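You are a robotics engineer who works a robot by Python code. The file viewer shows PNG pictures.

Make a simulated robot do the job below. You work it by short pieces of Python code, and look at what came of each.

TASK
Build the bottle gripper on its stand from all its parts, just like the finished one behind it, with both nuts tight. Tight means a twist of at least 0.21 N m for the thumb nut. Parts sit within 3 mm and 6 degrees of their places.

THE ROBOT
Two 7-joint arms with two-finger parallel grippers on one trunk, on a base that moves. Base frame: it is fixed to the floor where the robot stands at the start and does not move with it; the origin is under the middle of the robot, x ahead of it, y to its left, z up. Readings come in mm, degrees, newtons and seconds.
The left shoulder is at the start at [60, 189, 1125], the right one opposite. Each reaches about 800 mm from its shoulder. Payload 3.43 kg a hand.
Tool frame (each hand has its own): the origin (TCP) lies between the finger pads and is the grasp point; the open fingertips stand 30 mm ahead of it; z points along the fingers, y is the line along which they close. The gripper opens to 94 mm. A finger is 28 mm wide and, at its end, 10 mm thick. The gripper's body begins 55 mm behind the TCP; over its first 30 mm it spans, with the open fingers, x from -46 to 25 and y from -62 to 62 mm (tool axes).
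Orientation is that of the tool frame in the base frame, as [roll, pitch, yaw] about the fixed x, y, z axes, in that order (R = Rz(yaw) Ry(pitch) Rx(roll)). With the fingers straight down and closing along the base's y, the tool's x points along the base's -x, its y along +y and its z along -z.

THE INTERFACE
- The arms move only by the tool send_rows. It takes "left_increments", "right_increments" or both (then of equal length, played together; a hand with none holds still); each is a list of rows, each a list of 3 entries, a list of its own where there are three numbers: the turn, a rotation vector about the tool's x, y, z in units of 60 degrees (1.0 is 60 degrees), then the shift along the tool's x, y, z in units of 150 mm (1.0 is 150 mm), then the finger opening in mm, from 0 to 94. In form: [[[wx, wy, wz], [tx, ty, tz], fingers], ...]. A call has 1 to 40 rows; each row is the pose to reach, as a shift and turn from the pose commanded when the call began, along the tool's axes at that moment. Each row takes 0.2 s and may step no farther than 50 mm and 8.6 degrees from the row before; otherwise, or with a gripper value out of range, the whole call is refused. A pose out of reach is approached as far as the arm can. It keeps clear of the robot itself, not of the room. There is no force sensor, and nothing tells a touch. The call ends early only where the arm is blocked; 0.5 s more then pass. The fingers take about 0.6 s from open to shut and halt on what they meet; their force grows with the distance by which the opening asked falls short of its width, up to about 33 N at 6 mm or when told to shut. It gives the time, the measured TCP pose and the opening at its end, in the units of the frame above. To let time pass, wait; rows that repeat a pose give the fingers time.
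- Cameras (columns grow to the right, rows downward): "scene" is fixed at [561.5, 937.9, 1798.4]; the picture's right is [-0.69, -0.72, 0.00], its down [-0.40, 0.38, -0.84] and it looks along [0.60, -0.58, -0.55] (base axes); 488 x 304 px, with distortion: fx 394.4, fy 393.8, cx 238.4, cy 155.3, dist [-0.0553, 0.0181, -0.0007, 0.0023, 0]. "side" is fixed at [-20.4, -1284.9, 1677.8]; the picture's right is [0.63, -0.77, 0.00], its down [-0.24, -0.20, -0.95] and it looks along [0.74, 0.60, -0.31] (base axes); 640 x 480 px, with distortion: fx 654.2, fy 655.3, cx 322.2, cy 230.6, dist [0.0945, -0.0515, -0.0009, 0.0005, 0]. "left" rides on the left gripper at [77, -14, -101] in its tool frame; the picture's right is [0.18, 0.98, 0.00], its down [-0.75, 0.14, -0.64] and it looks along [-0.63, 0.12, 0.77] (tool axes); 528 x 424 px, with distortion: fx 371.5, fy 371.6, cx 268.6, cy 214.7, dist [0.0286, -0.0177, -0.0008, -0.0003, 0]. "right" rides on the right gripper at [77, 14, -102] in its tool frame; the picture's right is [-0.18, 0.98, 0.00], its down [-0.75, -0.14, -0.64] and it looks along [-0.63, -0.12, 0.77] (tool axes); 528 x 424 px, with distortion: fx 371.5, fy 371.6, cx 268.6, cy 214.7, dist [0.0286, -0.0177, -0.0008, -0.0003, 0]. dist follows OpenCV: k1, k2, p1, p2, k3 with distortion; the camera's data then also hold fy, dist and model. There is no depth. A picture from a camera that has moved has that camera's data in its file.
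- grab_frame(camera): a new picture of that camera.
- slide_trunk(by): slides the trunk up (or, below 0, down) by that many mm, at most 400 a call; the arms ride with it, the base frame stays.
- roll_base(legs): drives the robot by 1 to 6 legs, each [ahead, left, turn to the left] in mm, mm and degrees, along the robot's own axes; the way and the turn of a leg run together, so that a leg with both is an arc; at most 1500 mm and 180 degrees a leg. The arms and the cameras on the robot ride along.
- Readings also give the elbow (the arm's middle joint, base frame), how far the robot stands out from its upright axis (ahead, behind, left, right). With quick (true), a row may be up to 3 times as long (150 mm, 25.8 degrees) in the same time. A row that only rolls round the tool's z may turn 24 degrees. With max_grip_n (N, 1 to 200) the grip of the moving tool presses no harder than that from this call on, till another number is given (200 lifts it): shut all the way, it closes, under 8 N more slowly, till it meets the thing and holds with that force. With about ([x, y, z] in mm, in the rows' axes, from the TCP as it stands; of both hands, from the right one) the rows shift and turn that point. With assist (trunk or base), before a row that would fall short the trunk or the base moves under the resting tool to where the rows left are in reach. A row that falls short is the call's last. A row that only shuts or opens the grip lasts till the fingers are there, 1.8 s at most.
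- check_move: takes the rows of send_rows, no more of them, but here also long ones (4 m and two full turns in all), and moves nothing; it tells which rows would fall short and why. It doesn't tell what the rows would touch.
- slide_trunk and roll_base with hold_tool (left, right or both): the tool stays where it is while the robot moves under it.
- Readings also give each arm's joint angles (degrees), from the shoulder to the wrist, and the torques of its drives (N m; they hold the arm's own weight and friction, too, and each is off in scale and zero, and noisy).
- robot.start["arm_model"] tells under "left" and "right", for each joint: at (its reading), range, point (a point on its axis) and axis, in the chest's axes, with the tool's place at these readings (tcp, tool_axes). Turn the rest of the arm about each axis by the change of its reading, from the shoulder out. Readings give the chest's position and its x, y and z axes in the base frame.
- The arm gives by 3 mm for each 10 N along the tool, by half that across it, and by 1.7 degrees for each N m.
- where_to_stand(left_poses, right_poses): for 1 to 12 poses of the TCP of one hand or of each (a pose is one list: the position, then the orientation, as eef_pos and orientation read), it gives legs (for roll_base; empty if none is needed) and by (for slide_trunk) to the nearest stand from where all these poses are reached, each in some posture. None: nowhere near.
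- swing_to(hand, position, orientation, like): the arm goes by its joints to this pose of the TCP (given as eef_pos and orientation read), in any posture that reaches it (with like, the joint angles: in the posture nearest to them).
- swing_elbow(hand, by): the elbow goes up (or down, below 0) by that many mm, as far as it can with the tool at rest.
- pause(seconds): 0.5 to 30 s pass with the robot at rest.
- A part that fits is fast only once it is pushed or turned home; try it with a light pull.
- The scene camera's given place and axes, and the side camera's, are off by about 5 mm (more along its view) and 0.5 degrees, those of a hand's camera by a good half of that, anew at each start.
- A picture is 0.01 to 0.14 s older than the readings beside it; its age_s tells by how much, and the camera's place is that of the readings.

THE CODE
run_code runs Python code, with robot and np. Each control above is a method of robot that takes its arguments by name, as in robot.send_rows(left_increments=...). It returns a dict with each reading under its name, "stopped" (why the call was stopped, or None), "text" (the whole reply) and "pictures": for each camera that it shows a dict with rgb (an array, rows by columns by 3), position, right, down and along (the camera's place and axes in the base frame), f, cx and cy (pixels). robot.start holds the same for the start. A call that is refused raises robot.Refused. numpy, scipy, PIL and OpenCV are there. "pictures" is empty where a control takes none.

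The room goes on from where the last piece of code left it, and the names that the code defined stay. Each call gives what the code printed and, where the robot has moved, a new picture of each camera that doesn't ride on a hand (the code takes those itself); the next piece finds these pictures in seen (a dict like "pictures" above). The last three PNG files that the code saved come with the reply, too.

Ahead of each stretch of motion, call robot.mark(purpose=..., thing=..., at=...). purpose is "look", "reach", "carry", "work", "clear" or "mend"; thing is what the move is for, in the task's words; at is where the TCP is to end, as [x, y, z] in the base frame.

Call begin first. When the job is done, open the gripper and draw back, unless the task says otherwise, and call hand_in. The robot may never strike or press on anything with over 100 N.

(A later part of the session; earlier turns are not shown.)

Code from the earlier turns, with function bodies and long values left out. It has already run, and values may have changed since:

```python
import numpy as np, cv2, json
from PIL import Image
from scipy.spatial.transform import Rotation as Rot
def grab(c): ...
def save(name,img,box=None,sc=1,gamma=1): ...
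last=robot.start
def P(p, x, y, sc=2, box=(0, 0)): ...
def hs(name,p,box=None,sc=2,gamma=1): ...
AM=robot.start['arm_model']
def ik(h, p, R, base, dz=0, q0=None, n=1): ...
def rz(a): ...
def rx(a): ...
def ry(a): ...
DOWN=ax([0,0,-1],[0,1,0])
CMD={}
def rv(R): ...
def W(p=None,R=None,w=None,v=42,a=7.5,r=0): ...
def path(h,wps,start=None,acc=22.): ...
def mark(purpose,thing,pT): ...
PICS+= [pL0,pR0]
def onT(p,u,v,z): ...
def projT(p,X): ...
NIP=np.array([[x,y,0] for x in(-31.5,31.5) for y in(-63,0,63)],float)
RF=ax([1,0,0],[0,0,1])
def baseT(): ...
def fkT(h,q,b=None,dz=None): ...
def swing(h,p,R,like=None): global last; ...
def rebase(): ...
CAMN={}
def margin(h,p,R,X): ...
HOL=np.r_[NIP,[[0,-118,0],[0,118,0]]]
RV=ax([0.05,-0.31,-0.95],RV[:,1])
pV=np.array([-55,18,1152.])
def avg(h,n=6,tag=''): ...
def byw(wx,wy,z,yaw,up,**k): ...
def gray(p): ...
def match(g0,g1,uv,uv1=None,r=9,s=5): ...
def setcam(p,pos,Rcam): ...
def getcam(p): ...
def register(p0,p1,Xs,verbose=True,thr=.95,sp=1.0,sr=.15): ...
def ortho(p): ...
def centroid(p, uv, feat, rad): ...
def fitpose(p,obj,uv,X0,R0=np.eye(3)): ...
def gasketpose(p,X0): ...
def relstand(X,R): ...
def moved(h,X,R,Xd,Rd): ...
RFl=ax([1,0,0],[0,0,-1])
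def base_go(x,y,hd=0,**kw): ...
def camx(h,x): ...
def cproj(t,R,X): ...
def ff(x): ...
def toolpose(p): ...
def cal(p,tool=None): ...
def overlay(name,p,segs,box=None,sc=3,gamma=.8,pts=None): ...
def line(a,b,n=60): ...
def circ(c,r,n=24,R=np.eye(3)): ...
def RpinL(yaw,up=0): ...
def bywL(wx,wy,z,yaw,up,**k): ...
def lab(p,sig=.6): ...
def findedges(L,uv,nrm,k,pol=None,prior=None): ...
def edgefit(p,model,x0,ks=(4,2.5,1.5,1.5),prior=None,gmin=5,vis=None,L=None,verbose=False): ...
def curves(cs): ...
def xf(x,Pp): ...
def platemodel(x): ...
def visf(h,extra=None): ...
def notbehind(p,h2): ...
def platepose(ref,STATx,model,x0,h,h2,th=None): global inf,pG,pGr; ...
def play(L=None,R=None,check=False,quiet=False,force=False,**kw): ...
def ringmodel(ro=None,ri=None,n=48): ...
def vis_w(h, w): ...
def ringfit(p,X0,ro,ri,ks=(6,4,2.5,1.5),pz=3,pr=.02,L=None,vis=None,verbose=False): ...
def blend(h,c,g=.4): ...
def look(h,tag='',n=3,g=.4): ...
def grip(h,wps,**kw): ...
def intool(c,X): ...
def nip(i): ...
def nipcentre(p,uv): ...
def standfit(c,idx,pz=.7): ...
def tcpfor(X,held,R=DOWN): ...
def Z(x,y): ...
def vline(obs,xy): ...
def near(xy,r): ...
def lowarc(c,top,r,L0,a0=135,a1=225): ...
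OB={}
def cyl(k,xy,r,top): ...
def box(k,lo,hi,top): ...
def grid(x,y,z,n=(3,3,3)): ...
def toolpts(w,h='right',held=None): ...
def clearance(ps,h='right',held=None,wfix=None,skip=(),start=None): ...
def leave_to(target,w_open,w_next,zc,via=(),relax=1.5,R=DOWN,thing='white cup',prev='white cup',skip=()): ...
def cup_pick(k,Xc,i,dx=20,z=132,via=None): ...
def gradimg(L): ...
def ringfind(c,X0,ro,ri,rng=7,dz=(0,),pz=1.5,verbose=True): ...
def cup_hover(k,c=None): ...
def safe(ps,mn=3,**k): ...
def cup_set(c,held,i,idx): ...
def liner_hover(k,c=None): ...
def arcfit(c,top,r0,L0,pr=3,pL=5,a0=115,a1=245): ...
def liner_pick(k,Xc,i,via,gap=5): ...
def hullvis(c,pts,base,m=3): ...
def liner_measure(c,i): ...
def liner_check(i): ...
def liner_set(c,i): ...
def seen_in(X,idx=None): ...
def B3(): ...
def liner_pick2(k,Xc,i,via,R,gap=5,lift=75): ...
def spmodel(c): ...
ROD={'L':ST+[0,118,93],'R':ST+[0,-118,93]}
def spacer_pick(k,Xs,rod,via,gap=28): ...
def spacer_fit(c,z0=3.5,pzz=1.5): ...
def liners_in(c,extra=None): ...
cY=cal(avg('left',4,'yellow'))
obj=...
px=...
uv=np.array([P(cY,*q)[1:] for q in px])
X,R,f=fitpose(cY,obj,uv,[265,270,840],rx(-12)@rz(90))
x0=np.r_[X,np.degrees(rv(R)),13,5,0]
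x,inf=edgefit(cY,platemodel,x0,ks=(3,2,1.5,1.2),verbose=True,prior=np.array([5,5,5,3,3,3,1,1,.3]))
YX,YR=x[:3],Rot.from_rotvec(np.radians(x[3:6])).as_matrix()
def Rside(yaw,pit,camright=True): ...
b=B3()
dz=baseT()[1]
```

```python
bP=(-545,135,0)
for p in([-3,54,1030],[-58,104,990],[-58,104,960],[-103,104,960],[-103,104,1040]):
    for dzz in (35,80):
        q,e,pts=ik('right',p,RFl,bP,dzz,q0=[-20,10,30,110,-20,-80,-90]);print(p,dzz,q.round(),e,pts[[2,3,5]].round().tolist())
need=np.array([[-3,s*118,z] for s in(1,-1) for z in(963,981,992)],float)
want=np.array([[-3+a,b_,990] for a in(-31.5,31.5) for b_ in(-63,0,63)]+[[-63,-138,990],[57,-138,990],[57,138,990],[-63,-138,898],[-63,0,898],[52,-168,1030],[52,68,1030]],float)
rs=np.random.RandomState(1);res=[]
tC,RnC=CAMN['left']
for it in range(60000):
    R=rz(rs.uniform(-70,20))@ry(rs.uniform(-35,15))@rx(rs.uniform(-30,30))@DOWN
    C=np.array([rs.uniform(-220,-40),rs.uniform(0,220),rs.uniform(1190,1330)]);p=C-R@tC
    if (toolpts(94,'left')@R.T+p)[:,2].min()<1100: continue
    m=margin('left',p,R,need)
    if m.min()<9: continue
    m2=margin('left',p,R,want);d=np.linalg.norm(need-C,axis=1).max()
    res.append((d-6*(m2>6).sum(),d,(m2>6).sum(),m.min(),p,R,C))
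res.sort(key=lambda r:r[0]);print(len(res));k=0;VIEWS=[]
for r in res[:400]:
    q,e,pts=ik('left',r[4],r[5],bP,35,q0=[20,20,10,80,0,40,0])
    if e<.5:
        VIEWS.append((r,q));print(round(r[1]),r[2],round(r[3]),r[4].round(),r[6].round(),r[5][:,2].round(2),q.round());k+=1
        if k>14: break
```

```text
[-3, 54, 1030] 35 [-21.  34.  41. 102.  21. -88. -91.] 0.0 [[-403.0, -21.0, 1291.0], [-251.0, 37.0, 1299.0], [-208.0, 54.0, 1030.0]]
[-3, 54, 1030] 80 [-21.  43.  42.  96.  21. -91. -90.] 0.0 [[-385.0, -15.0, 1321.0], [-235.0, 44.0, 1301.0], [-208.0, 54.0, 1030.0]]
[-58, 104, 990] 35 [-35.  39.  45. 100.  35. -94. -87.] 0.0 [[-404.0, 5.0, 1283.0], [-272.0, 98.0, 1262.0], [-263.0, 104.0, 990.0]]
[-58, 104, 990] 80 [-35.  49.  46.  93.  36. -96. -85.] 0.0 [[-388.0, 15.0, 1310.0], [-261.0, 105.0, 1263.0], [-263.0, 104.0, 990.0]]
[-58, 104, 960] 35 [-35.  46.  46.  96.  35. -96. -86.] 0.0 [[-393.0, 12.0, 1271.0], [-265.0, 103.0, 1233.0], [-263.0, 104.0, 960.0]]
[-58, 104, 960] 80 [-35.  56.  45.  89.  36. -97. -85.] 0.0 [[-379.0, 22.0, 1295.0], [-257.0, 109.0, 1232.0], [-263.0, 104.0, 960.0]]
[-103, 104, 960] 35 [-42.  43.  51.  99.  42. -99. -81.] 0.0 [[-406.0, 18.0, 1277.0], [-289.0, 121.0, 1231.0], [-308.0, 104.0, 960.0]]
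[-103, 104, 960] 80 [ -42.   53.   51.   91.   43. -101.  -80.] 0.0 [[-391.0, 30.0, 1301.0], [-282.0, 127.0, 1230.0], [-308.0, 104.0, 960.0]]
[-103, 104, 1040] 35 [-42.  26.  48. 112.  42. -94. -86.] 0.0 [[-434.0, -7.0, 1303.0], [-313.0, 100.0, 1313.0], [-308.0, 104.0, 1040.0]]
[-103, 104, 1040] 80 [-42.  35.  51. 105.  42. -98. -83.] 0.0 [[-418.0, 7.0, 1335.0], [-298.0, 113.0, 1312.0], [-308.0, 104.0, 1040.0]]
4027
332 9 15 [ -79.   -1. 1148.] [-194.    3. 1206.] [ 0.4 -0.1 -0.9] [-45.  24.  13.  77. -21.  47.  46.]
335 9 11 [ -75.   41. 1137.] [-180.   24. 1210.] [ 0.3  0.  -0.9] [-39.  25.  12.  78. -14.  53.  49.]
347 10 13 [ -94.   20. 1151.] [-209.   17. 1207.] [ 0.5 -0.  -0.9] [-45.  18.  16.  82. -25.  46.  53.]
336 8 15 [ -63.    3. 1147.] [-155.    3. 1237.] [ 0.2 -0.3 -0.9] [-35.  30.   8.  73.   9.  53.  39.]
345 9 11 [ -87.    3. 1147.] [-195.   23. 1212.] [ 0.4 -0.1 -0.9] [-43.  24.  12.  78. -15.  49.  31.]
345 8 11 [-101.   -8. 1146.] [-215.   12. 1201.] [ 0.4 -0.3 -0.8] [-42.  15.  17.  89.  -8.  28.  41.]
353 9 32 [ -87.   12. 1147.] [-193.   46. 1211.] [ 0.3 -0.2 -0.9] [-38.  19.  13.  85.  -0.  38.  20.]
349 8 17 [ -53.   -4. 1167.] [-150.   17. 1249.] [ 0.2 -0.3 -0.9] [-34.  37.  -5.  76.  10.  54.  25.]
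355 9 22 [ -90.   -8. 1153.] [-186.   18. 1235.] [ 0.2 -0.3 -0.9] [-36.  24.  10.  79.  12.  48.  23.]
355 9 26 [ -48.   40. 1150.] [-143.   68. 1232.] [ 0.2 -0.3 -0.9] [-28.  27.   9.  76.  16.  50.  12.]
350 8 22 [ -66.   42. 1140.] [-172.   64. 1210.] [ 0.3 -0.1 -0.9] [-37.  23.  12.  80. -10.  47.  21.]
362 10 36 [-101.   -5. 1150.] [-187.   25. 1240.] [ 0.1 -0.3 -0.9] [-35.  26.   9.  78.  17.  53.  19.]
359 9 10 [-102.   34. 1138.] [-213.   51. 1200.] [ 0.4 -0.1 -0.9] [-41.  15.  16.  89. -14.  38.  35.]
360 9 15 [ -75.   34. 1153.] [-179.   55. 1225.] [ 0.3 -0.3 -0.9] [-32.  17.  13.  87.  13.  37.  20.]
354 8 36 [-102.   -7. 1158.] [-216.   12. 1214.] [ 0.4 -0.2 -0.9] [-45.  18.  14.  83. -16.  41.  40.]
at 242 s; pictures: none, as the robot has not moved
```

```python
def armpts(pts,p,R,h,w):
    Q=[];r=[]
    for a,b_,rad in((1,2,60),(2,3,55),(3,5,50)):
        for t in np.linspace(0,1,7): Q.append(pts[a]+t*(pts[b_]-pts[a]));r.append(rad)
    for t in np.linspace(0,.45,4): Q.append(pts[5]+t*(p-pts[5]));r.append(45)
    T_=toolpts(w,h)[::3]@R.T+p
    return np.vstack([Q,T_]),np.r_[r,np.zeros(len(T_))]
from scipy.spatial.distance import cdist
def armdist(A,B): return (cdist(A[0],B[0])-A[1][:,None]-B[1][None]).min()
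DZP=60
RA=[]
for p in([-3,104,1030],[-58,104,990],[-58,104,960],[-103,104,960]):
    q,e,pts=ik('right',p,RFl,bP,DZP,q0=[-20,30,40,100,20,-90,-90]);RA.append(armpts(pts,np.array(p,float),RFl,'right',20))
RA=(np.vstack([a[0] for a in RA]),np.concatenate([a[1] for a in RA]))
want=np.array([[-3+a,b_,990] for a in(-31.5,31.5) for b_ in(-63,0,63)]+[[-63,-138,990],[57,-138,990],[57,138,990],[-3,138,990],[-3,138,898],[57,138,898],[-63,138,898]],float)
res=[]
for it in range(120000):
    R=rz(rs.uniform(-125,-40))@ry(rs.uniform(-35,20))@rx(rs.uniform(-30,30))@DOWN
    C=np.array([rs.uniform(-110,50),rs.uniform(100,330),rs.uniform(1150,1330)]);p=C-R@tC
    if p[2]<1090: continue
    m=margin('left',p,R,need)
    if m.min()<9: continue
    if (toolpts(94,'left')@R.T+p)[:,2].min()<1075: continue
    m2=margin('left',p,R,want);d=np.linalg.norm(need-C,axis=1).max()
    res.append((d-12*(m2>6).sum(),d,(m2>6).sum(),m.min(),p,R,C))
res.sort(key=lambda r:r[0]);print(len(res));k=0;VIEWS=[]
for r in res[:700]:
    q,e,pts=ik('left',r[4],r[5],bP,DZP,q0=[-10,20,10,80,0,40,60])
    if e<.5 and q[5]<52:
        d=armdist(armpts(pts,r[4],r[5],'left',94),RA)
        if d<35: continue
        VIEWS.append((r,q));print(k,round(r[1]),r[2],round(r[3]),r[4].round(),r[6].round(),r[5][:,2].round(2),q.round(),round(d));k+=1
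        if k>14: break
```

```text
6935
at 242 s; pictures: none, as the robot has not moved
```

```python
for r in res[:25]:
    q,e,pts=ik('left',r[4],r[5],bP,DZP,q0=[-10,20,10,80,0,40,60]);d=armdist(armpts(pts,r[4],r[5],'left',94),RA)
    print(round(r[1]),r[2],round(r[3]),r[4].round(),r[6].round(),r[5][:,2].round(2),q.round(),e,round(d),pts[5].round())
```

```text
368 11 16 [ -33.   54. 1137.] [ -82.  104. 1245.] [-0.2 -0.1 -1. ] [-27.  44. -12.  85.  11.  54. -17.] 51.1 33 [ -60.  102. 1323.]
358 10 18 [ -34.   53. 1123.] [ -97.  118. 1214.] [-0.  -0.2 -1. ] [-27.  46. -12.  84.  14.  54. -25.] 17.5 31 [ -51.  106. 1316.]
370 11 21 [  -3.   66. 1134.] [ -13.  111. 1254.] [-0.5 -0.  -0.9] [-24.  47. -12.  84.  15.  54. -23.] 108.5 39 [ -41.  123. 1305.]
373 11 12 [ -29.   68. 1135.] [ -62.  111. 1252.] [-0.3  0.  -1. ] [-27.  44. -12.  87.   6.  54. -22.] 73.6 32 [ -62.  104. 1317.]
377 11 19 [   5.   74. 1126.] [  -2.  143. 1235.] [-0.4 -0.1 -0.9] [-24.  48. -12.  82.  12.  54. -44.] 87.5 29 [ -33.  126. 1304.]
377 11 48 [ -42.   60. 1138.] [ -91.  125. 1237.] [-0.1 -0.2 -1. ] [-26.  43. -12.  87.  15.  54. -28.] 37.0 37 [ -61.  115. 1326.]
377 11 23 [  10.   72. 1136.] [   5.  121. 1254.] [-0.5 -0.  -0.9] [-23.  48. -12.  83.  14.  54. -28.] 114.1 46 [ -33.  130. 1305.]
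377 11 11 [  -6.   55. 1148.] [  -7.  107. 1266.] [-0.5  0.  -0.9] [-26.  45. -12.  84.  12.  54. -33.] 113.6 39 [ -50.  110. 1318.]
379 11 15 [   7.   58. 1150.] [ -19.  110. 1265.] [-0.4 -0.1 -0.9] [-24.  47. -12.  81.  17.  54. -21.] 93.2 51 [ -36.  125. 1321.]
367 10 31 [ -26.   64. 1124.] [ -67.  131. 1225.] [-0.1 -0.1 -1. ] [-26.  46. -12.  84.  13.  54. -33.] 42.8 35 [ -48.  113. 1312.]
367 10 33 [ -44.   44. 1141.] [-104.  105. 1236.] [-0.1 -0.2 -1. ] [-28.  43. -12.  85.  13.  54. -21.] 27.4 31 [ -66.   97. 1331.]
368 10 30 [ -28.   63. 1127.] [ -71.  125. 1231.] [-0.2 -0.2 -0.9] [-24.  45. -12.  86.  20.  54. -25.] 51.4 30 [ -45.  129. 1308.]
356 9 15 [ -21.   38. 1131.] [ -21.  102. 1243.] [-0.4 -0.  -0.9] [-28.  47. -12.  84.  14.  54. -39.] 97.3 28 [ -53.   96. 1305.]
357 9 32 [ -46.   51. 1121.] [ -98.  106. 1225.] [-0.1 -0.1 -1. ] [-28.  45. -12.  86.  11.  54. -20.] 36.1 26 [ -63.   96. 1312.]
382 11 12 [ -66.   57. 1143.] [ -93.  107. 1258.] [-0.4 -0.1 -0.9] [-27.  40. -12.  93.  18.  54. -19.] 73.0 11 [ -80.  115. 1319.]
382 11 55 [ -37.   53. 1152.] [ -77.  111. 1260.] [-0.2 -0.1 -1. ] [-28.  42. -12.  87.  11.  54. -25.] 59.0 36 [ -68.  104. 1335.]
371 10 17 [ -41.   53. 1139.] [-106.  119. 1229.] [-0.  -0.2 -1. ] [-27.  43. -12.  85.  15.  54. -24.] 17.3 39 [ -60.  109. 1332.]
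371 10 11 [   2.   66. 1129.] [  -4.  126. 1242.] [-0.4  0.  -0.9] [-25.  48. -12.  82.   9.  54. -40.] 93.4 35 [ -39.  113. 1306.]
383 11 11 [  -7.   85. 1128.] [ -42.  152. 1232.] [-0.3 -0.2 -0.9] [-20.  46. -12.  85.  22.  54. -29.] 64.9 32 [ -31.  157. 1304.]
383 11 34 [ -51.   56. 1145.] [ -95.  124. 1245.] [-0.1 -0.1 -1. ] [-28.  41. -12.  88.  11.  54. -32.] 38.3 34 [ -74.  103. 1334.]
359 9 11 [ -50.   43. 1126.] [ -71.  105. 1237.] [-0.3 -0.  -1. ] [-30.  45. -12.  88.  11.  54. -34.] 65.5 18 [ -72.   88. 1310.]
383 11 52 [ -18.   57. 1151.] [ -51.  129. 1252.] [-0.3 -0.3 -0.9] [-23.  44. -12.  85.  25.  54. -30.] 67.8 53 [ -44.  137. 1323.]
384 11 18 [  16.   78. 1136.] [ -17.  151. 1236.] [-0.3 -0.3 -0.9] [-19.  48. -12.  81.  27.  54. -31.] 74.4 41 [ -17.  162. 1305.]
372 10 35 [  -1.   69. 1126.] [ -16.  136. 1235.] [-0.4 -0.1 -0.9] [-23.  48. -12.  83.  16.  54. -37.] 84.9 34 [ -34.  129. 1302.]
373 10 39 [ -18.   70. 1127.] [ -51.  133. 1234.] [-0.2 -0.1 -1. ] [-25.  46. -12.  85.  13.  54. -33.] 59.2 36 [ -46.  120. 1311.]
at 242 s; pictures: none, as the robot has not moved
```

```python
def rightset(bP,DZP):
    RA=[]
    for p in([-3,104,1030],[-58,104,990],[-58,104,960],[-103,104,960]):
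        q,e,pts=ik('right',p,RFl,bP,DZP,q0=[-20,30,40,100,20,-90,-90]);RA.append(armpts(pts,np.array(p,float),RFl,'right',20))
    print('right q',q.round(),e);return (np.vstack([a[0] for a in RA]),np.concatenate([a[1] for a in RA]))
res2=[r for r in res if r[5][0,2]>.08];print(len(res2));VIEWS=[]
for bP_,DZ_ in(((-545,135,0),60),((-525,135,0),110)):
    RA=rightset(bP_,DZ_);k=0
    for r in res2[:300]:
        q,e,pts=ik('left',r[4],r[5],bP_,DZ_,q0=[-10,20,10,80,0,40,0])
        if e<.5 and q[5]<51:
            d=armdist(armpts(pts,r[4],r[5],'left',94),RA)
            if d<38: continue
            print(len(VIEWS),round(r[1]),r[2],round(r[3]),r[4].round(),r[6].round(),r[5][:,2].round(2),q.round(),round(d));k+=1;VIEWS.append((r,q))
            if k>8: break
```

```text
1975
right q [ -42.   48.   52.   94.   42. -100.  -81.] 0.0
0 434 10 12 [  28.  122. 1154.] [  21.  208. 1249.] [ 0.4 -0.1 -0.9] [ -22.   31.   10.   73.   -1.   44. -101.] 49
1 469 12 19 [ -26.  123. 1205.] [ -56.  199. 1305.] [ 0.5 -0.  -0.8] [-29.  16.  10.  89. -22.  39. -76.] 43
2 475 12 18 [   8.  174. 1154.] [  -1.  267. 1242.] [ 0.4 -0.2 -0.9] [ -15.   18.   19.   83.   11.   33. -118.] 51
3 428 8 36 [  17.  101. 1169.] [  11.  188. 1262.] [ 0.4 -0.1 -0.9] [ -24.   29.    9.   74.   -1.   44. -100.] 52
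4 478 12 21 [ -17.  153. 1185.] [ -42.  241. 1277.] [ 0.4 -0.1 -0.9] [-21.  16.  12.  88.  -6.  37. -89.] 50
5 466 11 12 [  -6.  166. 1154.] [   0.  246. 1255.] [ 0.3 -0.1 -1. ] [ -18.   26.   11.   79.   -0.   49. -107.] 42
6 455 10 10 [  22.   98. 1211.] [  -2.  172. 1313.] [ 0.5 -0.  -0.8] [-29.  27.   6.  75. -19.  44. -86.] 52
7 468 11 23 [ -35.  142. 1181.] [ -58.  224. 1278.] [ 0.4 -0.1 -0.9] [-25.  16.  12.  90. -11.  39. -83.] 43
8 468 11 12 [ -58.  148. 1175.] [ -68.  220. 1281.] [ 0.3  0.  -0.9] [-27.  18.  11.  89. -13.  49. -83.] 47
right q [ -45.   59.   52.   86.   46. -102.  -77.] 0.0
9 436 11 24 [  24.  140. 1133.] [  40.  229. 1225.] [ 0.1 -0.2 -1. ] [ -18.   35.   14.   72.    9.   48. -110.] 39
10 434 10 12 [  28.  122. 1154.] [  21.  208. 1249.] [ 0.4 -0.1 -0.9] [-23.  29.  15.  81.  -2.  33. -99.] 49
11 437 10 22 [  26.  118. 1162.] [  23.  204. 1258.] [ 0.3 -0.1 -0.9] [-23.  31.  13.  77.  -1.  41. -98.] 53
12 439 10 12 [  29.  134. 1144.] [  28.  224. 1236.] [ 0.2 -0.1 -1. ] [-20.  35.  12.  73.   4.  46. -97.] 44
13 447 10 13 [  30.  161. 1122.] [   4.  268. 1188.] [ 0.1 -0.3 -0.9] [-11.  35.  19.  70.  25.  49. -92.] 38
14 447 10 15 [   4.  128. 1168.] [  -8.  211. 1266.] [ 0.2 -0.1 -1. ] [-24.  30.  11.  77.  -3.  49. -82.] 43
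15 472 12 11 [ -38.  161. 1164.] [ -52.  246. 1259.] [ 0.2 -0.1 -1. ] [-21.  22.  15.  88.   0.  46. -81.] 45
16 450 10 25 [ -37.  139. 1164.] [ -89.  213. 1256.] [ 0.1 -0.1 -1. ] [-23.  24.  14.  84.  -0.  49. -47.] 42
17 451 10 44 [  34.  139. 1154.] [  42.  236. 1238.] [ 0.2 -0.2 -0.9] [ -16.   32.   16.   72.   14.   45. -113.] 55
at 242 s; pictures: none, as the robot has not moved
```

```python
VW=VIEWS[0][0];pVy,RVy=VW[4].copy(),VW[5].copy()
hs('a.png',PICS[44],None,2,.7);hs('b.png',PICS[10],None,2,.7)
s=grab('scene');save('c.png',s['rgb'],(200,60,300,190),8,.8)
```

```text
at 242 s; pictures: a.png, b.png, c.png
```

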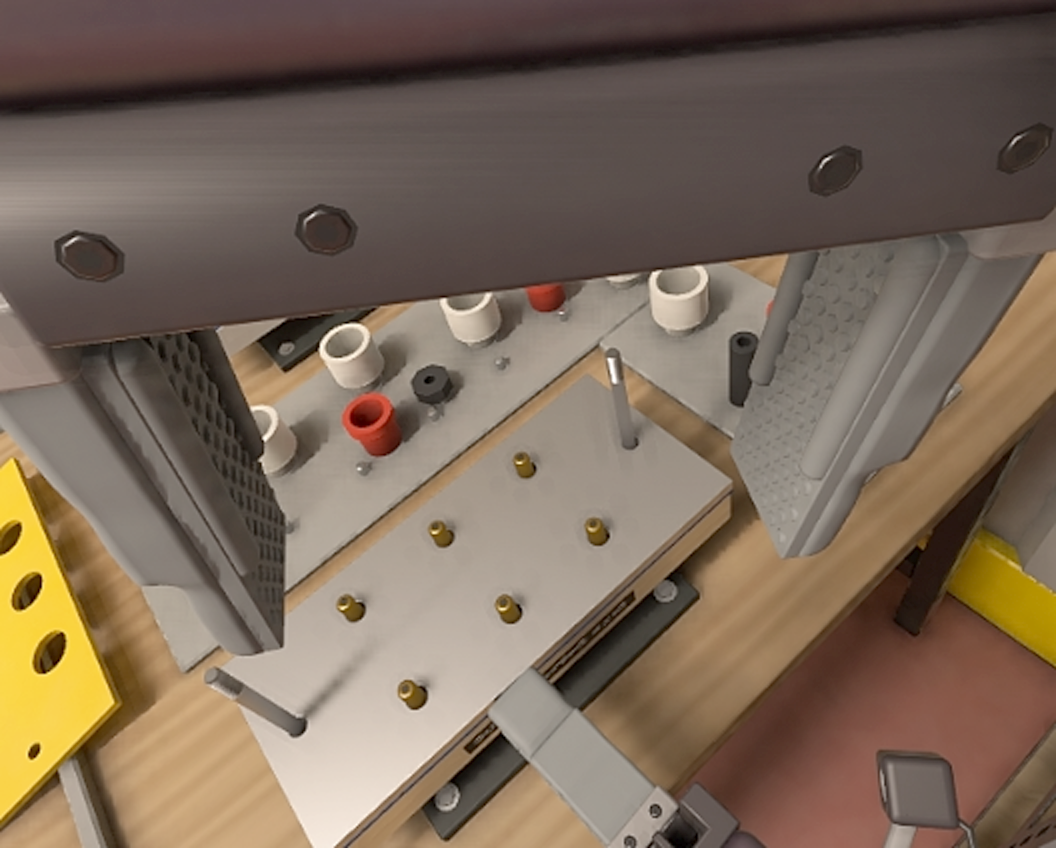

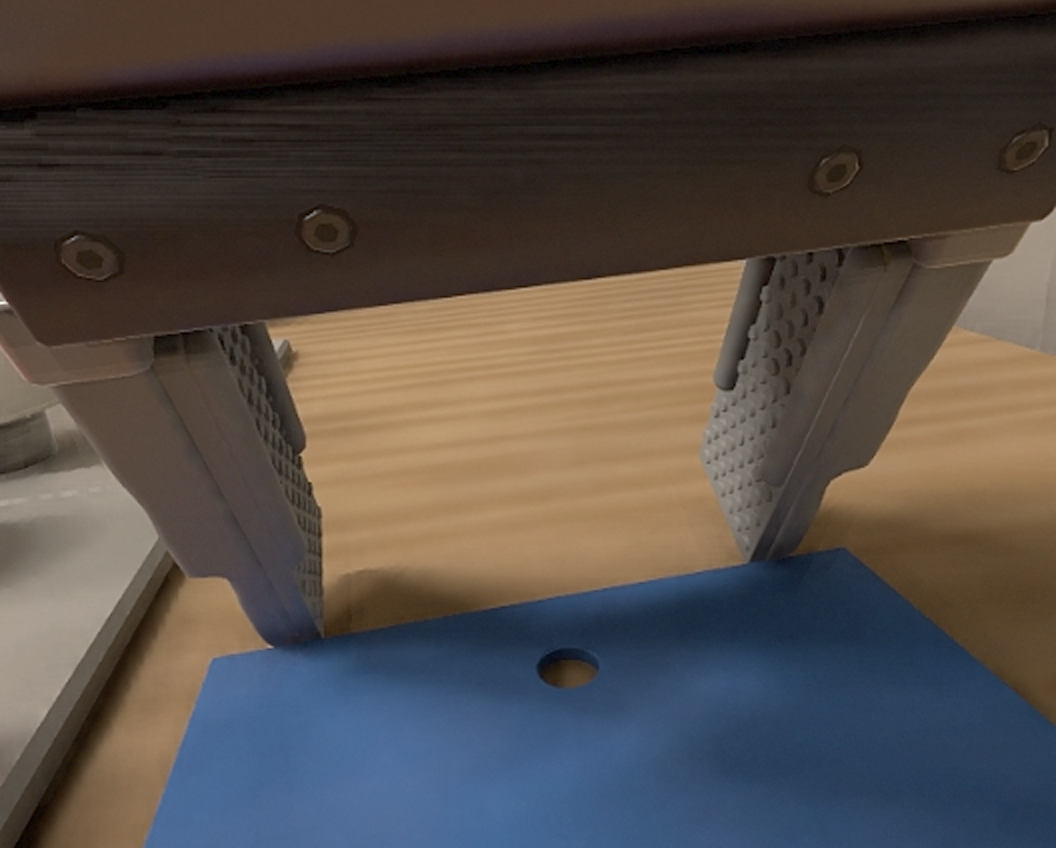

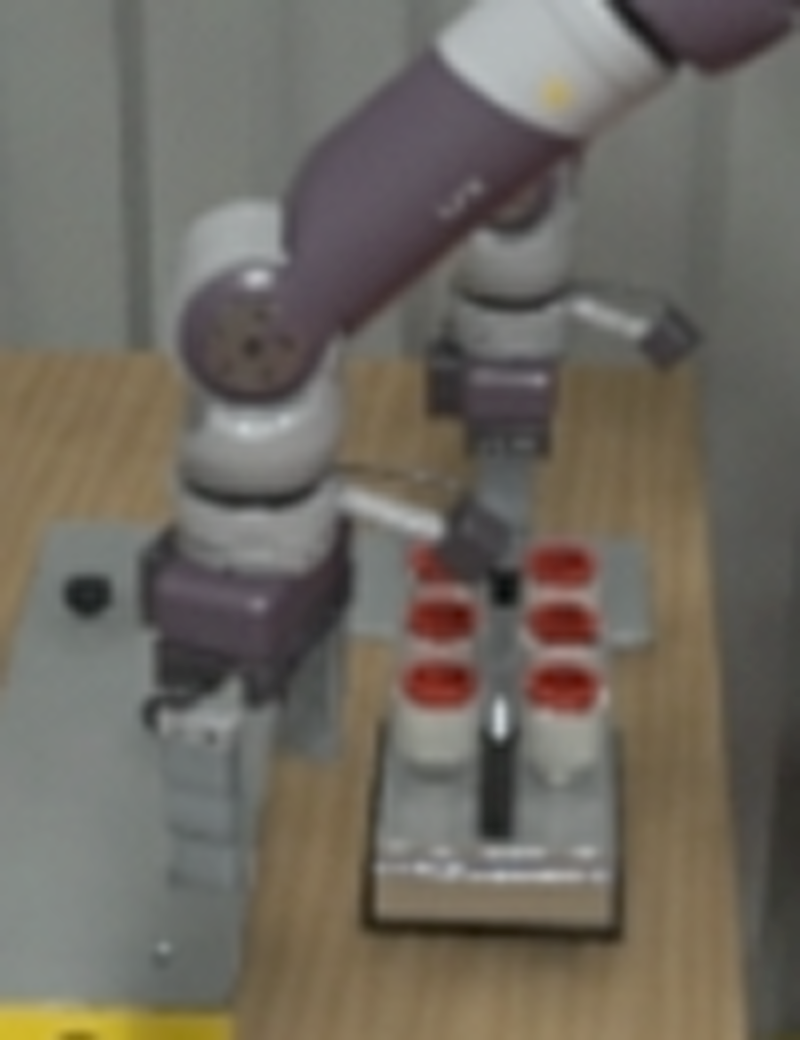

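```python
TH_Y=4.8;DEP=36.;UG=104.;W1=86.
def ygrasp(YX,YR,dth=.7,gap=3.0):
    R=YR@ry(dth)@RFl;e=YX+YR@[-60,UG,-TH_Y-gap]      # point of the lower pad under the raised edge
    return e+R[:,2]*(DEP-30)-R[:,1]*W1/2,R
pG1,RG1=ygrasp(YX,YR);pPre=pG1-54*RG1[:,2];print(pG1,pPre,(toolpts(W1)@RG1.T+pG1)[:,2].min())
OB['peg1']=('c',np.array([169.4,138.3]),5,833);OB['peg2']=('c',np.array([168.4,71.4]),5,833)
b=B3();dz=baseT()[1]
pS0=np.array([25,-105,1082.]);pS1=np.array([158,150,1078.]);RS1=Rside(90,24)
q0,e,_=ik('right',pS0,DOWN,b,dz);print(q0.round(),e)
qG,e,_=ik('right',pG1,RG1,b,dz,q0=[-11,50,45,65,-84,-73,-70]);print(qG.round(),e)
q1,e,_=ik('right',pS1,RS1,b,dz,q0=[-8,25,25,80,-70,-70,-40]);print(q1.round(),e)
for t in np.linspace(0,1,9):
    p,R,pts=fkT('right',q0+t*(q1-q0));print(p.round(),R[:,2].round(2),(toolpts(W1)@R.T+p)[:,2].min().round())
print(OB['yellow'],OB['model'],OB['block'])
```

```text
[158.1 226.  882.9] [158.4 173.3 894.7] 824.6498392930804
[  9.  -6.  23. 118.  -0.  44.  -8.] 0.0
[-12.  61.  41.  56. -83. -74. -68.] 0.0
[  -4.   26.   31.   87. -102.  -69.  -51.] 0.0
[  25. -105. 1082.] [ 0.  0. -1.] 1052.0
[  91. -128. 1079.] [ 0.2 -0.1 -1. ] 1037.0
[ 157. -127. 1084.] [ 0.5 -0.2 -0.9] 1033.0
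[ 215.  -99. 1093.] [ 0.6 -0.1 -0.8] 1036.0
[ 253.  -50. 1100.] [ 0.7  0.1 -0.7] 1040.0
[ 267.   10. 1102.] [ 0.7  0.4 -0.6] 1040.0
[ 252.   72. 1098.] [ 0.6  0.6 -0.5] 1036.0
[ 214.  121. 1089.] [ 0.3  0.8 -0.5] 1027.0
[ 158.  150. 1078.] [ 0.   0.9 -0.4] 1017.0
('b', array([125., 205.]), array([405., 335.]), 850) ('b', array([ 332., -246.]), array([456.,  36.]), 986) ('b', array([ -63. , -138.6]), array([ 57. , 137.4]), 898.5)
at 242 s; pictures: none, as the robot has not moved
```

```python
p0,R0,_=CMD['right'];st=(p0+[1.5,0,.5],R0,32.)
pS1=np.array([165,140,1076.]);RS1=Rside(90,38)
q1,e,_=ik('right',pS1,RS1,b,dz,q0=[-8,25,25,80,-100,-60,-40]);print(q1.round(),e)
ps1=path('right',[W([st[0][0],st[0][1],1030],v=30,r=20),W([35,-105,1080],DOWN,W1)],start=st);safe(ps1,skip=('spR',),start=st)
s1_=(pS1,RS1,W1)
ps2=path('right',[W(pPre+[0,-8,45],Rside(90,16),r=25),W(pPre,RG1,v=16)],start=s1_);safe(ps2,start=s1_,skip=('yellow',))
mark('clear','black spacer',st[0]);play(R=[st],quiet=True)
mark('reach','yellow plate',pG1);play(R=ps1,quiet=True)
swing('right',pS1,RS1,q1)
print(play(R=ps2+path('right',[W(pG1,v=14)],start=ps2[-1]),check=True))
```

```text
[  -6.   24.   27.   87. -114.  -59.  -38.] 0.0
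  clear [(9.8, 'rodR'), (11.0, 'l3'), (11.2, 'l0'), (12.4, 'c3')]
  clear [(9.9, 'peg1'), (13.1, 'board'), (15.4, 'table'), (32.4, 'peg2')]
None
right t 247.5 at [ 164.3  140.6 1074.7] err [-0.7  0.6 -1.3] rot err [-0.1, 0.2, -0.2] w 86.4 q [-5.7, 26.2, 18.5, 92.6, -114.5, -59.3, -38.2] tq [-0.29, -14.0, -10.07, -4.23, 0.64, -0.63, -0.09] chest z 1146.2
every row is in reach
at 247 s; pictures: scene, side
```

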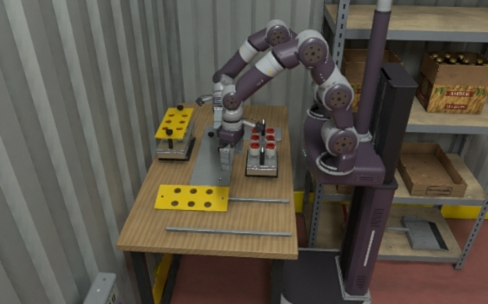

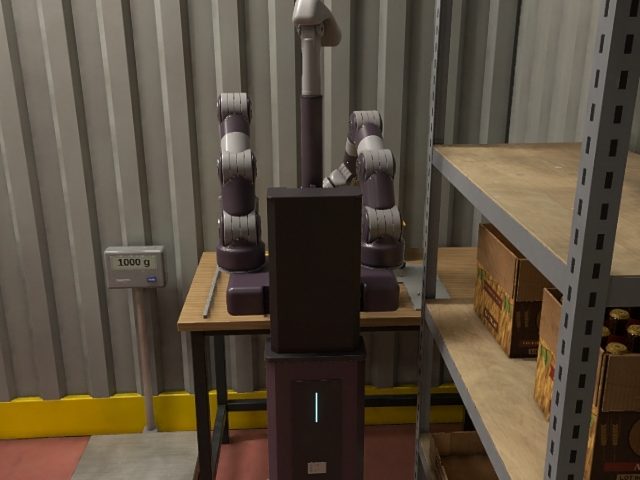

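```python
cA=cal(avg('right',3,'yellow above'))
play(R=ps2)
cB=look('right','yellow pre',4)
def platelines(X,R,th=TH_Y):
    Cn=np.array([[60,-138,0],[-60,-138,0],[-60,138,0],[60,138,0.]]);S=[]
    for z in(0,-th):
        for i in range(4): S.append(line(Cn[i]+[0,0,z],Cn[(i+1)%4]+[0,0,z],40)@R.T+X)
    S+=[circ(c_,14.2,20)@R.T+X for c_ in NIP]+[circ(c_,4.66,12)@R.T+X for c_ in HOL[6:]]
    return S
overlay('a.png',cA,platelines(YX,YR),sc=2);overlay('b.png',cB,platelines(YX,YR),sc=2)
```

```text
right t 249.5 at [159.7 173.1 894. ] err [ 1.3 -0.2 -0.7] rot err [-0.1, 0.13, 0.27] w 86.4 q [-5.0, 60.8, 29.9, 71.9, -89.3, -76.5, -72.2] tq [-0.47, -15.6, -7.76, -1.63, 0.34, -1.04, 0.02] chest z 1146.0
  blend [0.6, 0.1, -0.9] [-0.07, 0.12, 0.26]
at 249 s; pictures: scene, side, a.png, b.png
```

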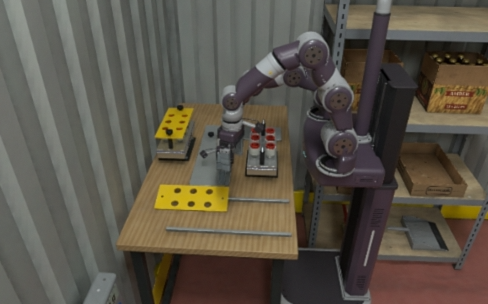

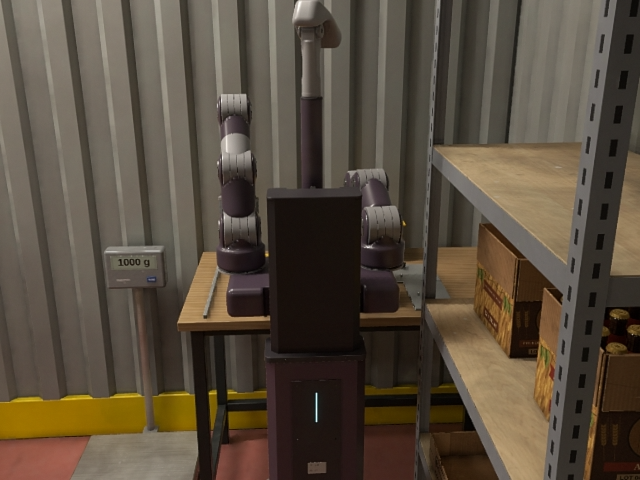

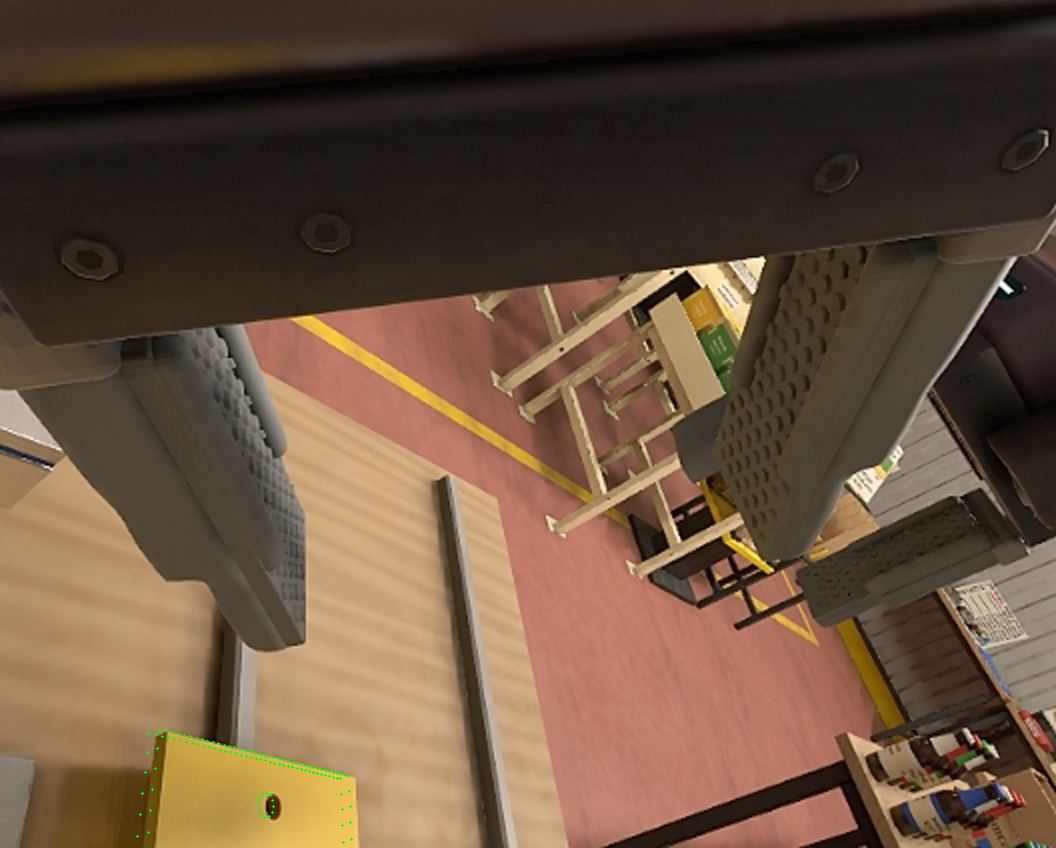

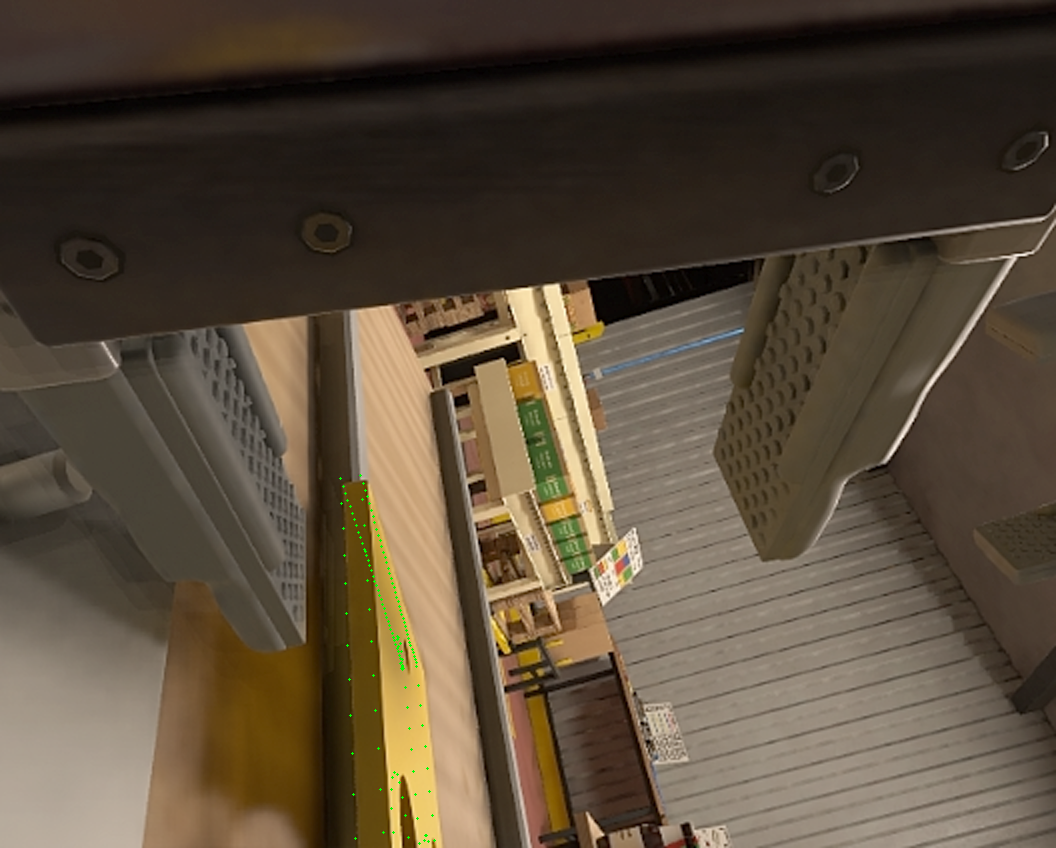

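```python
def medge(x):
    cs=[('l',[-60,40,0],[-60,135,0],40),('l',[-60,40,-x[3]],[-60,135,-x[3]],40),('l',[-60,138,-1],[-60,138,-4],5),('l',[60,-20,0],[60,130,0],30),('l',[-55,138,0],[55,138,0],20)]
    A,B=curves(cs);return A@YR.T+YX+x[:3],B@YR.T+YX+x[:3]
x,inf=edgefit(cB,medge,[0,1.5,.7,5],ks=(3,2,1.5),prior=np.array([2,2,2,1]),vis=vis_w('right',86),verbose=True);print(x.round(2).tolist())
def mA(x):
    cs=[('l',[-60,100,0],[-60,135,0],15),('l',[60,100,0],[60,135,0],15),('l',[-55,138,0],[55,138,0],30),('c',HOL[7],4.66,16)]
    A,B=curves(cs);return A@YR.T+YX+x[:3],B@YR.T+YX+x[:3]
xA,infA=edgefit(cA,mA,[0,1.5,.7],ks=(3,2,1.5),prior=np.array([2,2,1]),verbose=True);print(xA.round(2).tolist())
overlay('b.png',cB,[medge(x)[0]],box=(120,210,260,424),sc=5)
```

```text
edges 91 of 135 med res 0.18 inl 79
[10.14, -10.9, 5.28, 5.39]
edges 70 of 76 med res 0.08 inl 69
[1.66, 1.53, 2.84]
at 249 s; pictures: b.png
```

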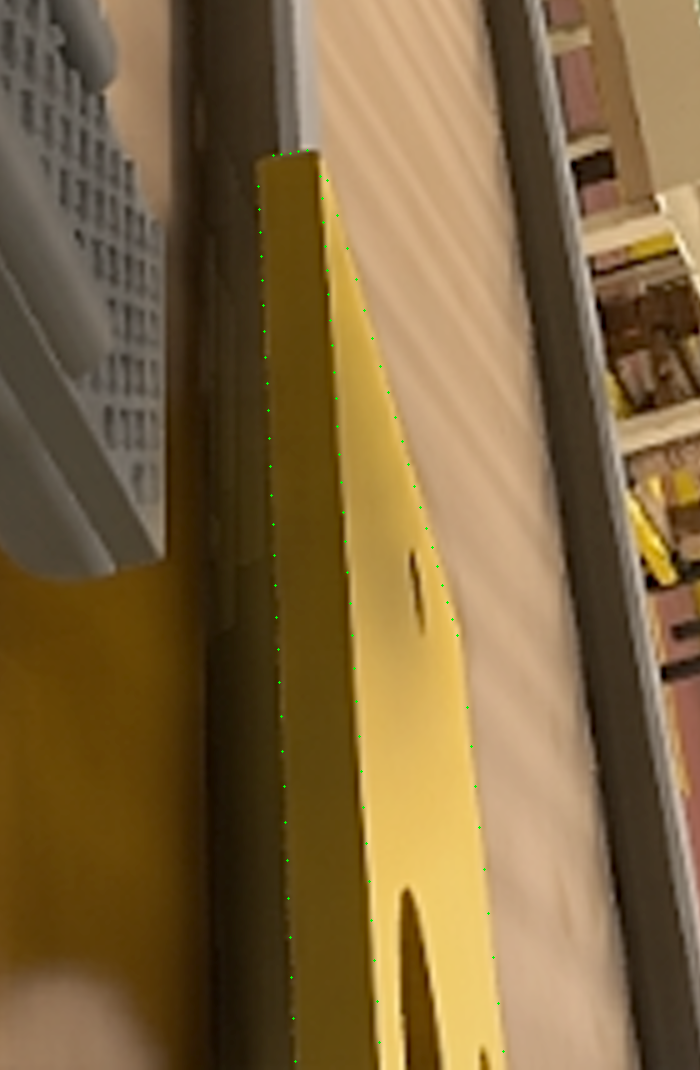

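```python
for dx,dy in((1,1.5),(0,2),(2,0)):
    x,inf=edgefit(cB,medge,[dx,dy,1.5,5.8],ks=(2,1.5),prior=np.array([.005,.005,2,1]),vis=vis_w('right',86),verbose=True);print(x.round(2).tolist(),'underside at edge in tool',intool(cB,YX+x[:3]+YR@[-60,UG,-x[3]]).round(2).tolist())
xA,infA=edgefit(cA,mA,[0,1.5,1.5],ks=(3,2,1.5),prior=np.array([2,2,.005]),verbose=True);print(xA.round(2).tolist())
```

```text
edges 97 of 135 med res 0.21 inl 61
[1.0, 1.5, 1.03, 5.91] underside at edge in tool [0.51, 38.91, 48.94]
edges 98 of 135 med res 0.19 inl 76
[0.0, 2.0, 0.87, 5.95] underside at edge in tool [-0.49, 38.99, 49.47]
edges 97 of 135 med res 0.21 inl 67
[2.0, -0.0, 1.55, 5.86] underside at edge in tool [1.5, 38.67, 47.36]
edges 70 of 76 med res 0.13 inl 69
[1.12, 2.44, 1.5]
at 249 s; pictures: none, as the robot has not moved
```

```python
TH_Y=6.0;YX2=YX+[1,2,1]
p0,R0,_=CMD['right'];pI=p0+R0@[0,-1.0,55.4]
psI=path('right',[W(p0+R0@[0,-1.0,14],v=14,r=3),W(pI,v=12)])
piv=YX2+YR@[60,0,-TH_Y];pad0=pI+R0[:,1]*43.2
ps=[];N=7
for k in range(1,N+1):
    s=k/N;w=86+(11-86)*s;rise=(86-w)/2
    phi=np.clip((rise-1)/(37.5-1),0,1)*14.;D=rx(-phi)
    Rk=D@rx(.7*s)@R0;pad=piv+D@(pad0-R0[:,1]*min(rise,1.)-piv)
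    ps.append((pad-Rk[:,1]*w/2,Rk,w));print(ps[-1][0].round(1),round(w),round(phi,1),round((toolpts(w)@Rk.T+ps[-1][0])[:,2].min(),1))
lead=[(pI,R0,80.)]
psC=lead+[(p,R,max(w-5,7)) for p,R,w in ps]+[(ps[-1][0],ps[-1][1],0.)]
print(play(R=psI+psC,check=True))
play(R=psI)
cI=cal(avg('right',2,'yellow in'));hs('a.png',cI,None,2,.8)
x,inf=edgefit(cI,medge,[1,2,1,6],ks=(3,2,1.5),prior=np.array([.005,1,2,.005]),vis=vis_w('right',86),verbose=True);print(x.round(2).tolist(),'underside at edge in tool',intool(cI,YX+x[:3]+YR@[-60,UG,-x[3]]).round(2).tolist())
```

```text
[158.6 228.3 881.3] 75 1.7 827.7
[158.7 229.  879.8] 65 3.7 830.8
[158.7 229.5 878.3] 54 5.8 833.9
[158.7 229.8 876.9] 43 7.8 836.9
[158.7 229.8 875.5] 32 9.9 838.7
[158.7 229.7 874.2] 22 11.9 839.9
[158.7 229.3 873. ] 11 14.0 841.3
every row is in reach
right t 251.1 at [158.5 230.1 883.6] err [-0.1  2.4  0.9] rot err [-0.07, 0.08, 0.17] w 86.1 q [-12.5, 63.8, 28.9, 68.4, -82.4, -74.0, -70.8] tq [-0.82, -16.18, -8.03, -2.22, 0.39, -1.17, -0.08] chest z 1146.0
edges 26 of 135 med res 0.42 inl 14
[1.0, -2.58, 3.1, 6.0] underside at edge in tool [0.29, 40.28, -12.52]
at 251 s; pictures: scene, side, a.png
```

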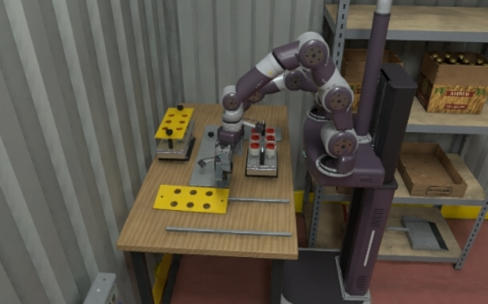

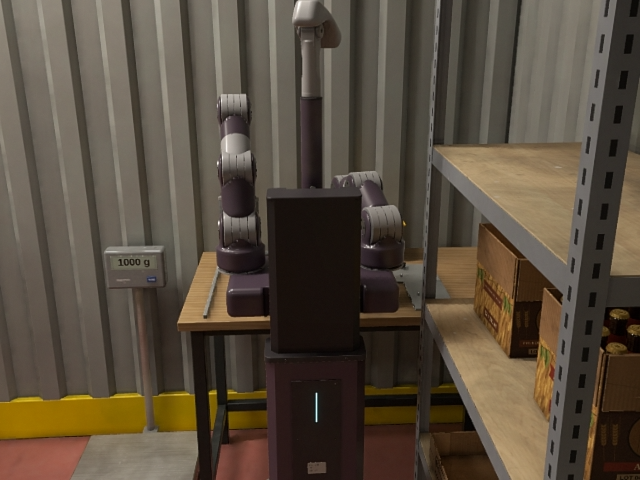

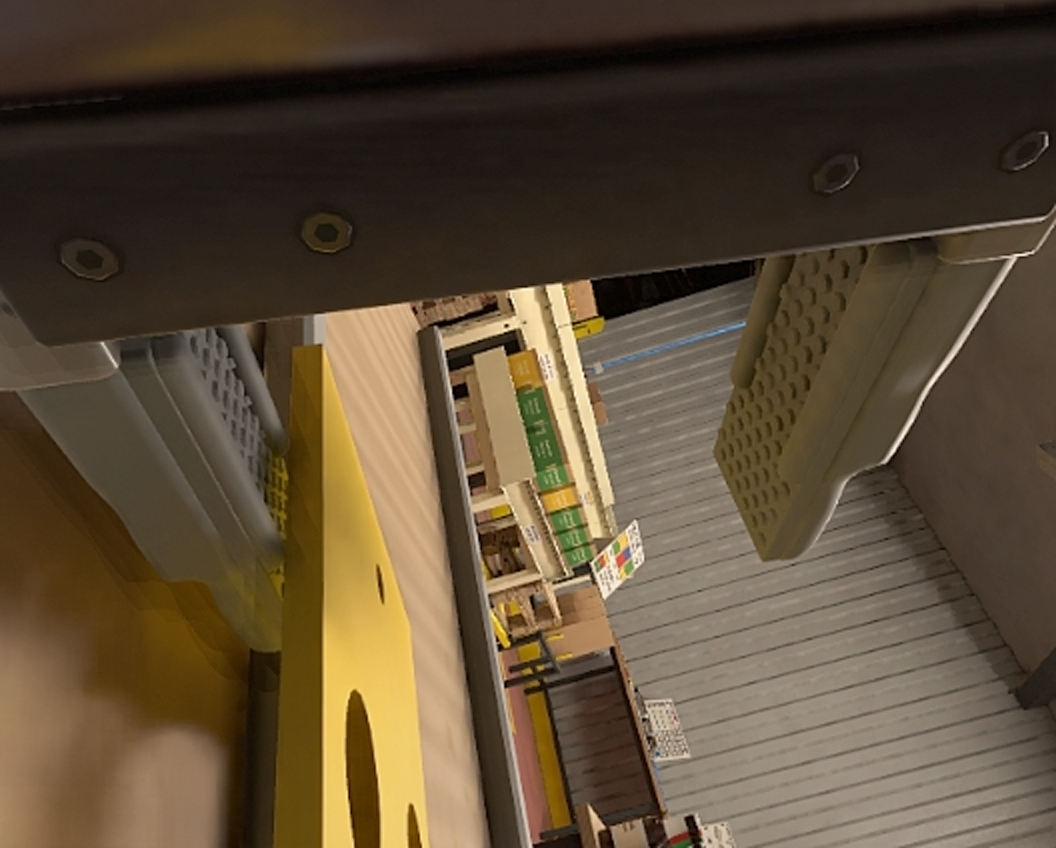

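```python
cY2=cal(avg('left',4,'yellow 2'))
overlay('a.png',cY2,platelines(YX,YR),sc=2)
hs('b.png',cI,(90,160,220,340),6,.7)
```

```text
at 251 s; pictures: a.png, b.png
```

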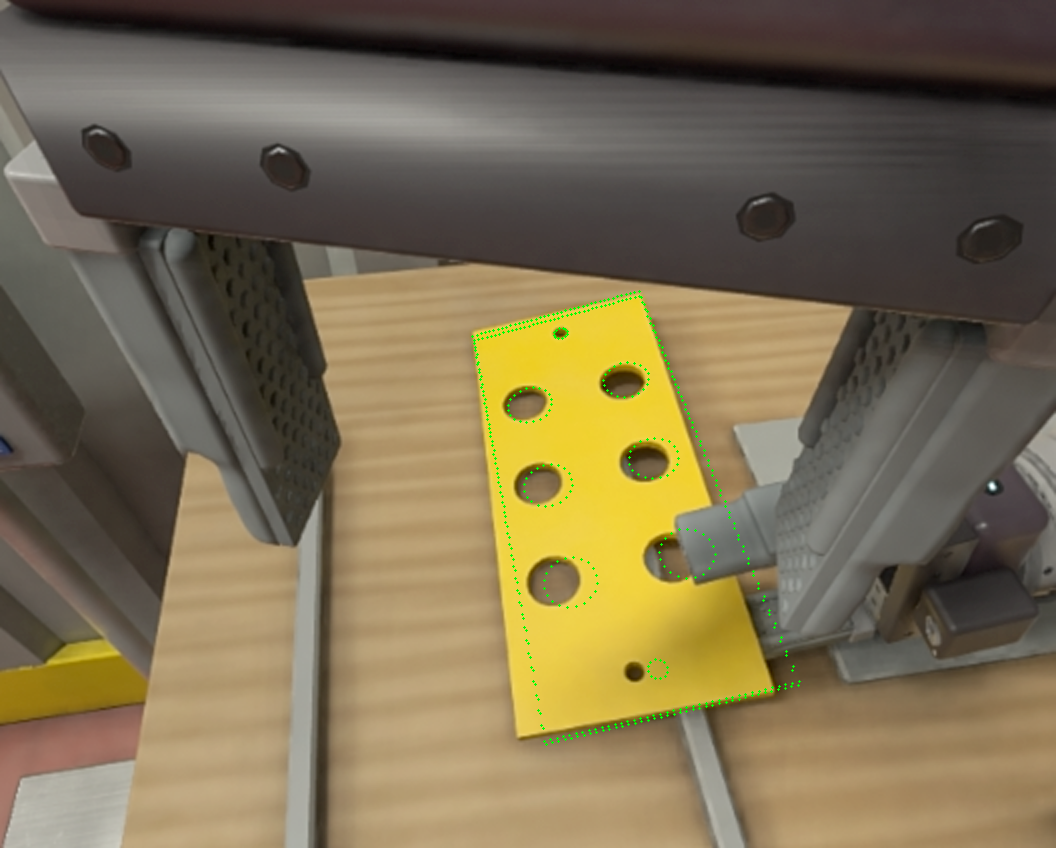

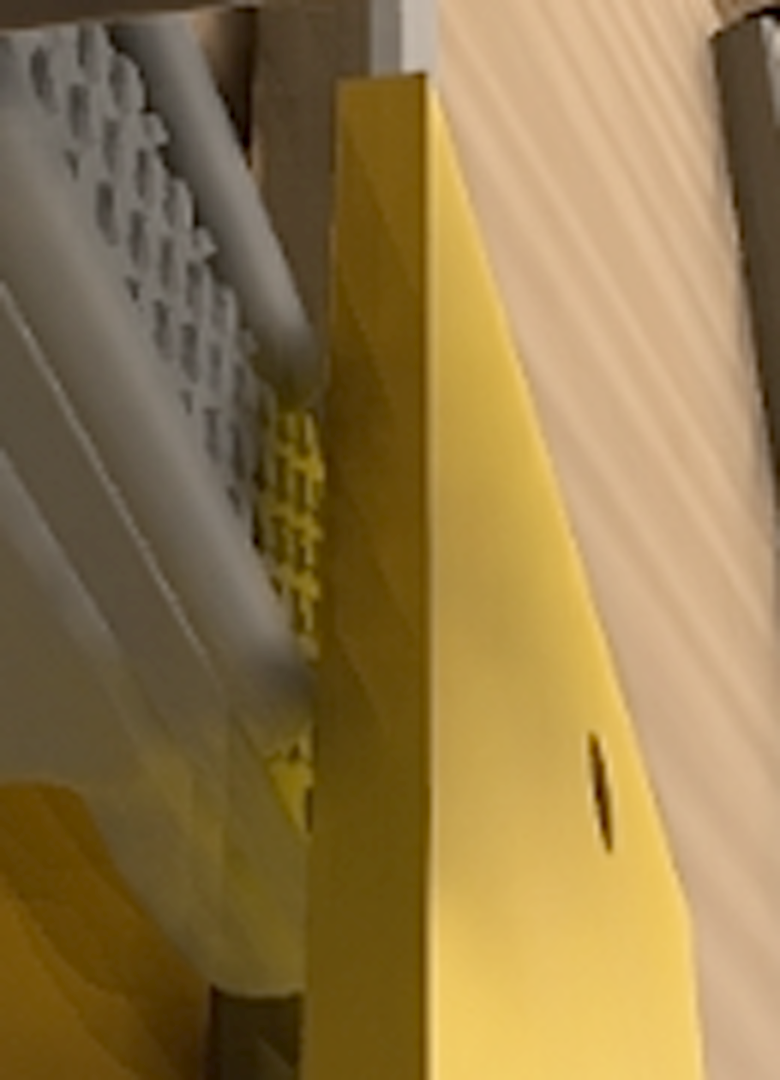

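```python
px=[(525,403),(622,382),(538,483),(644,462),(553,580),(560,333),(634,672),(472,333),(638,295),(774,692),(518,738)]
o_=np.delete(obj,5,0);uv=np.array([P(cY2,*q)[1:] for q in px])
X,R,f=fitpose(cY2,o_,uv,YX,YR)
def notgrip(p,h2='right',tool=None):
    pt,Rt=tool or CMD[h2][:2];w=last[h2+'_gripper_width'];H=[]
    for sg in(1,-1):
        c=np.array([[x,sg*(w/2+y),z] for x in(-16,16) for y in(-3,17) for z in(-60,32)],float)@Rt.T+pt;H.append(cv2.convexHull(projT(p,c).astype(np.float32)))
    c=np.array([[x,y,z] for x in(-47,27) for y in(-63,63) for z in(-115,-54)],float)@Rt.T+pt;H.append(cv2.convexHull(projT(p,c).astype(np.float32)))
    return lambda uv:np.array([all(cv2.pointPolygonTest(h_,(float(a),float(b)),True)<-2 for h_ in H) for a,b in uv])
x,inf=edgefit(cY2,platemodel,np.r_[X,np.degrees(rv(R)),14.22,4.66,0],ks=(3,2,1.5,1.2),verbose=True,prior=np.array([5,5,5,3,3,3,.05,.05,.05]),vis=visf('left',notgrip(cY2)))
YX3,YR3=x[:3]+[1,2,1],Rot.from_rotvec(np.radians(x[3:6])).as_matrix();print(YX3,YR3.round(3).tolist())
pt,Rt=cI['tool']
for u in(90,104,118): print(u,(Rt.T@(YX3+YR3@[-60,u,-6]-pt)).round(1))
print(np.degrees(rv(Rt.T@YR3@RFl)).round(2))
```

```text
edges 314 of 340 med res 0.06 inl 311
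[263.8 279.3 838.1] [[0.042, -0.999, 0.004], [0.98, 0.042, 0.194], [-0.194, -0.004, 0.981]]
90 [12.5 40.7  2.4]
104 [-1.5 40.6  3.1]
118 [-15.4  40.6   3.8]
[1.5 2.9 0.3]
at 251 s; pictures: none, as the robot has not moved
```

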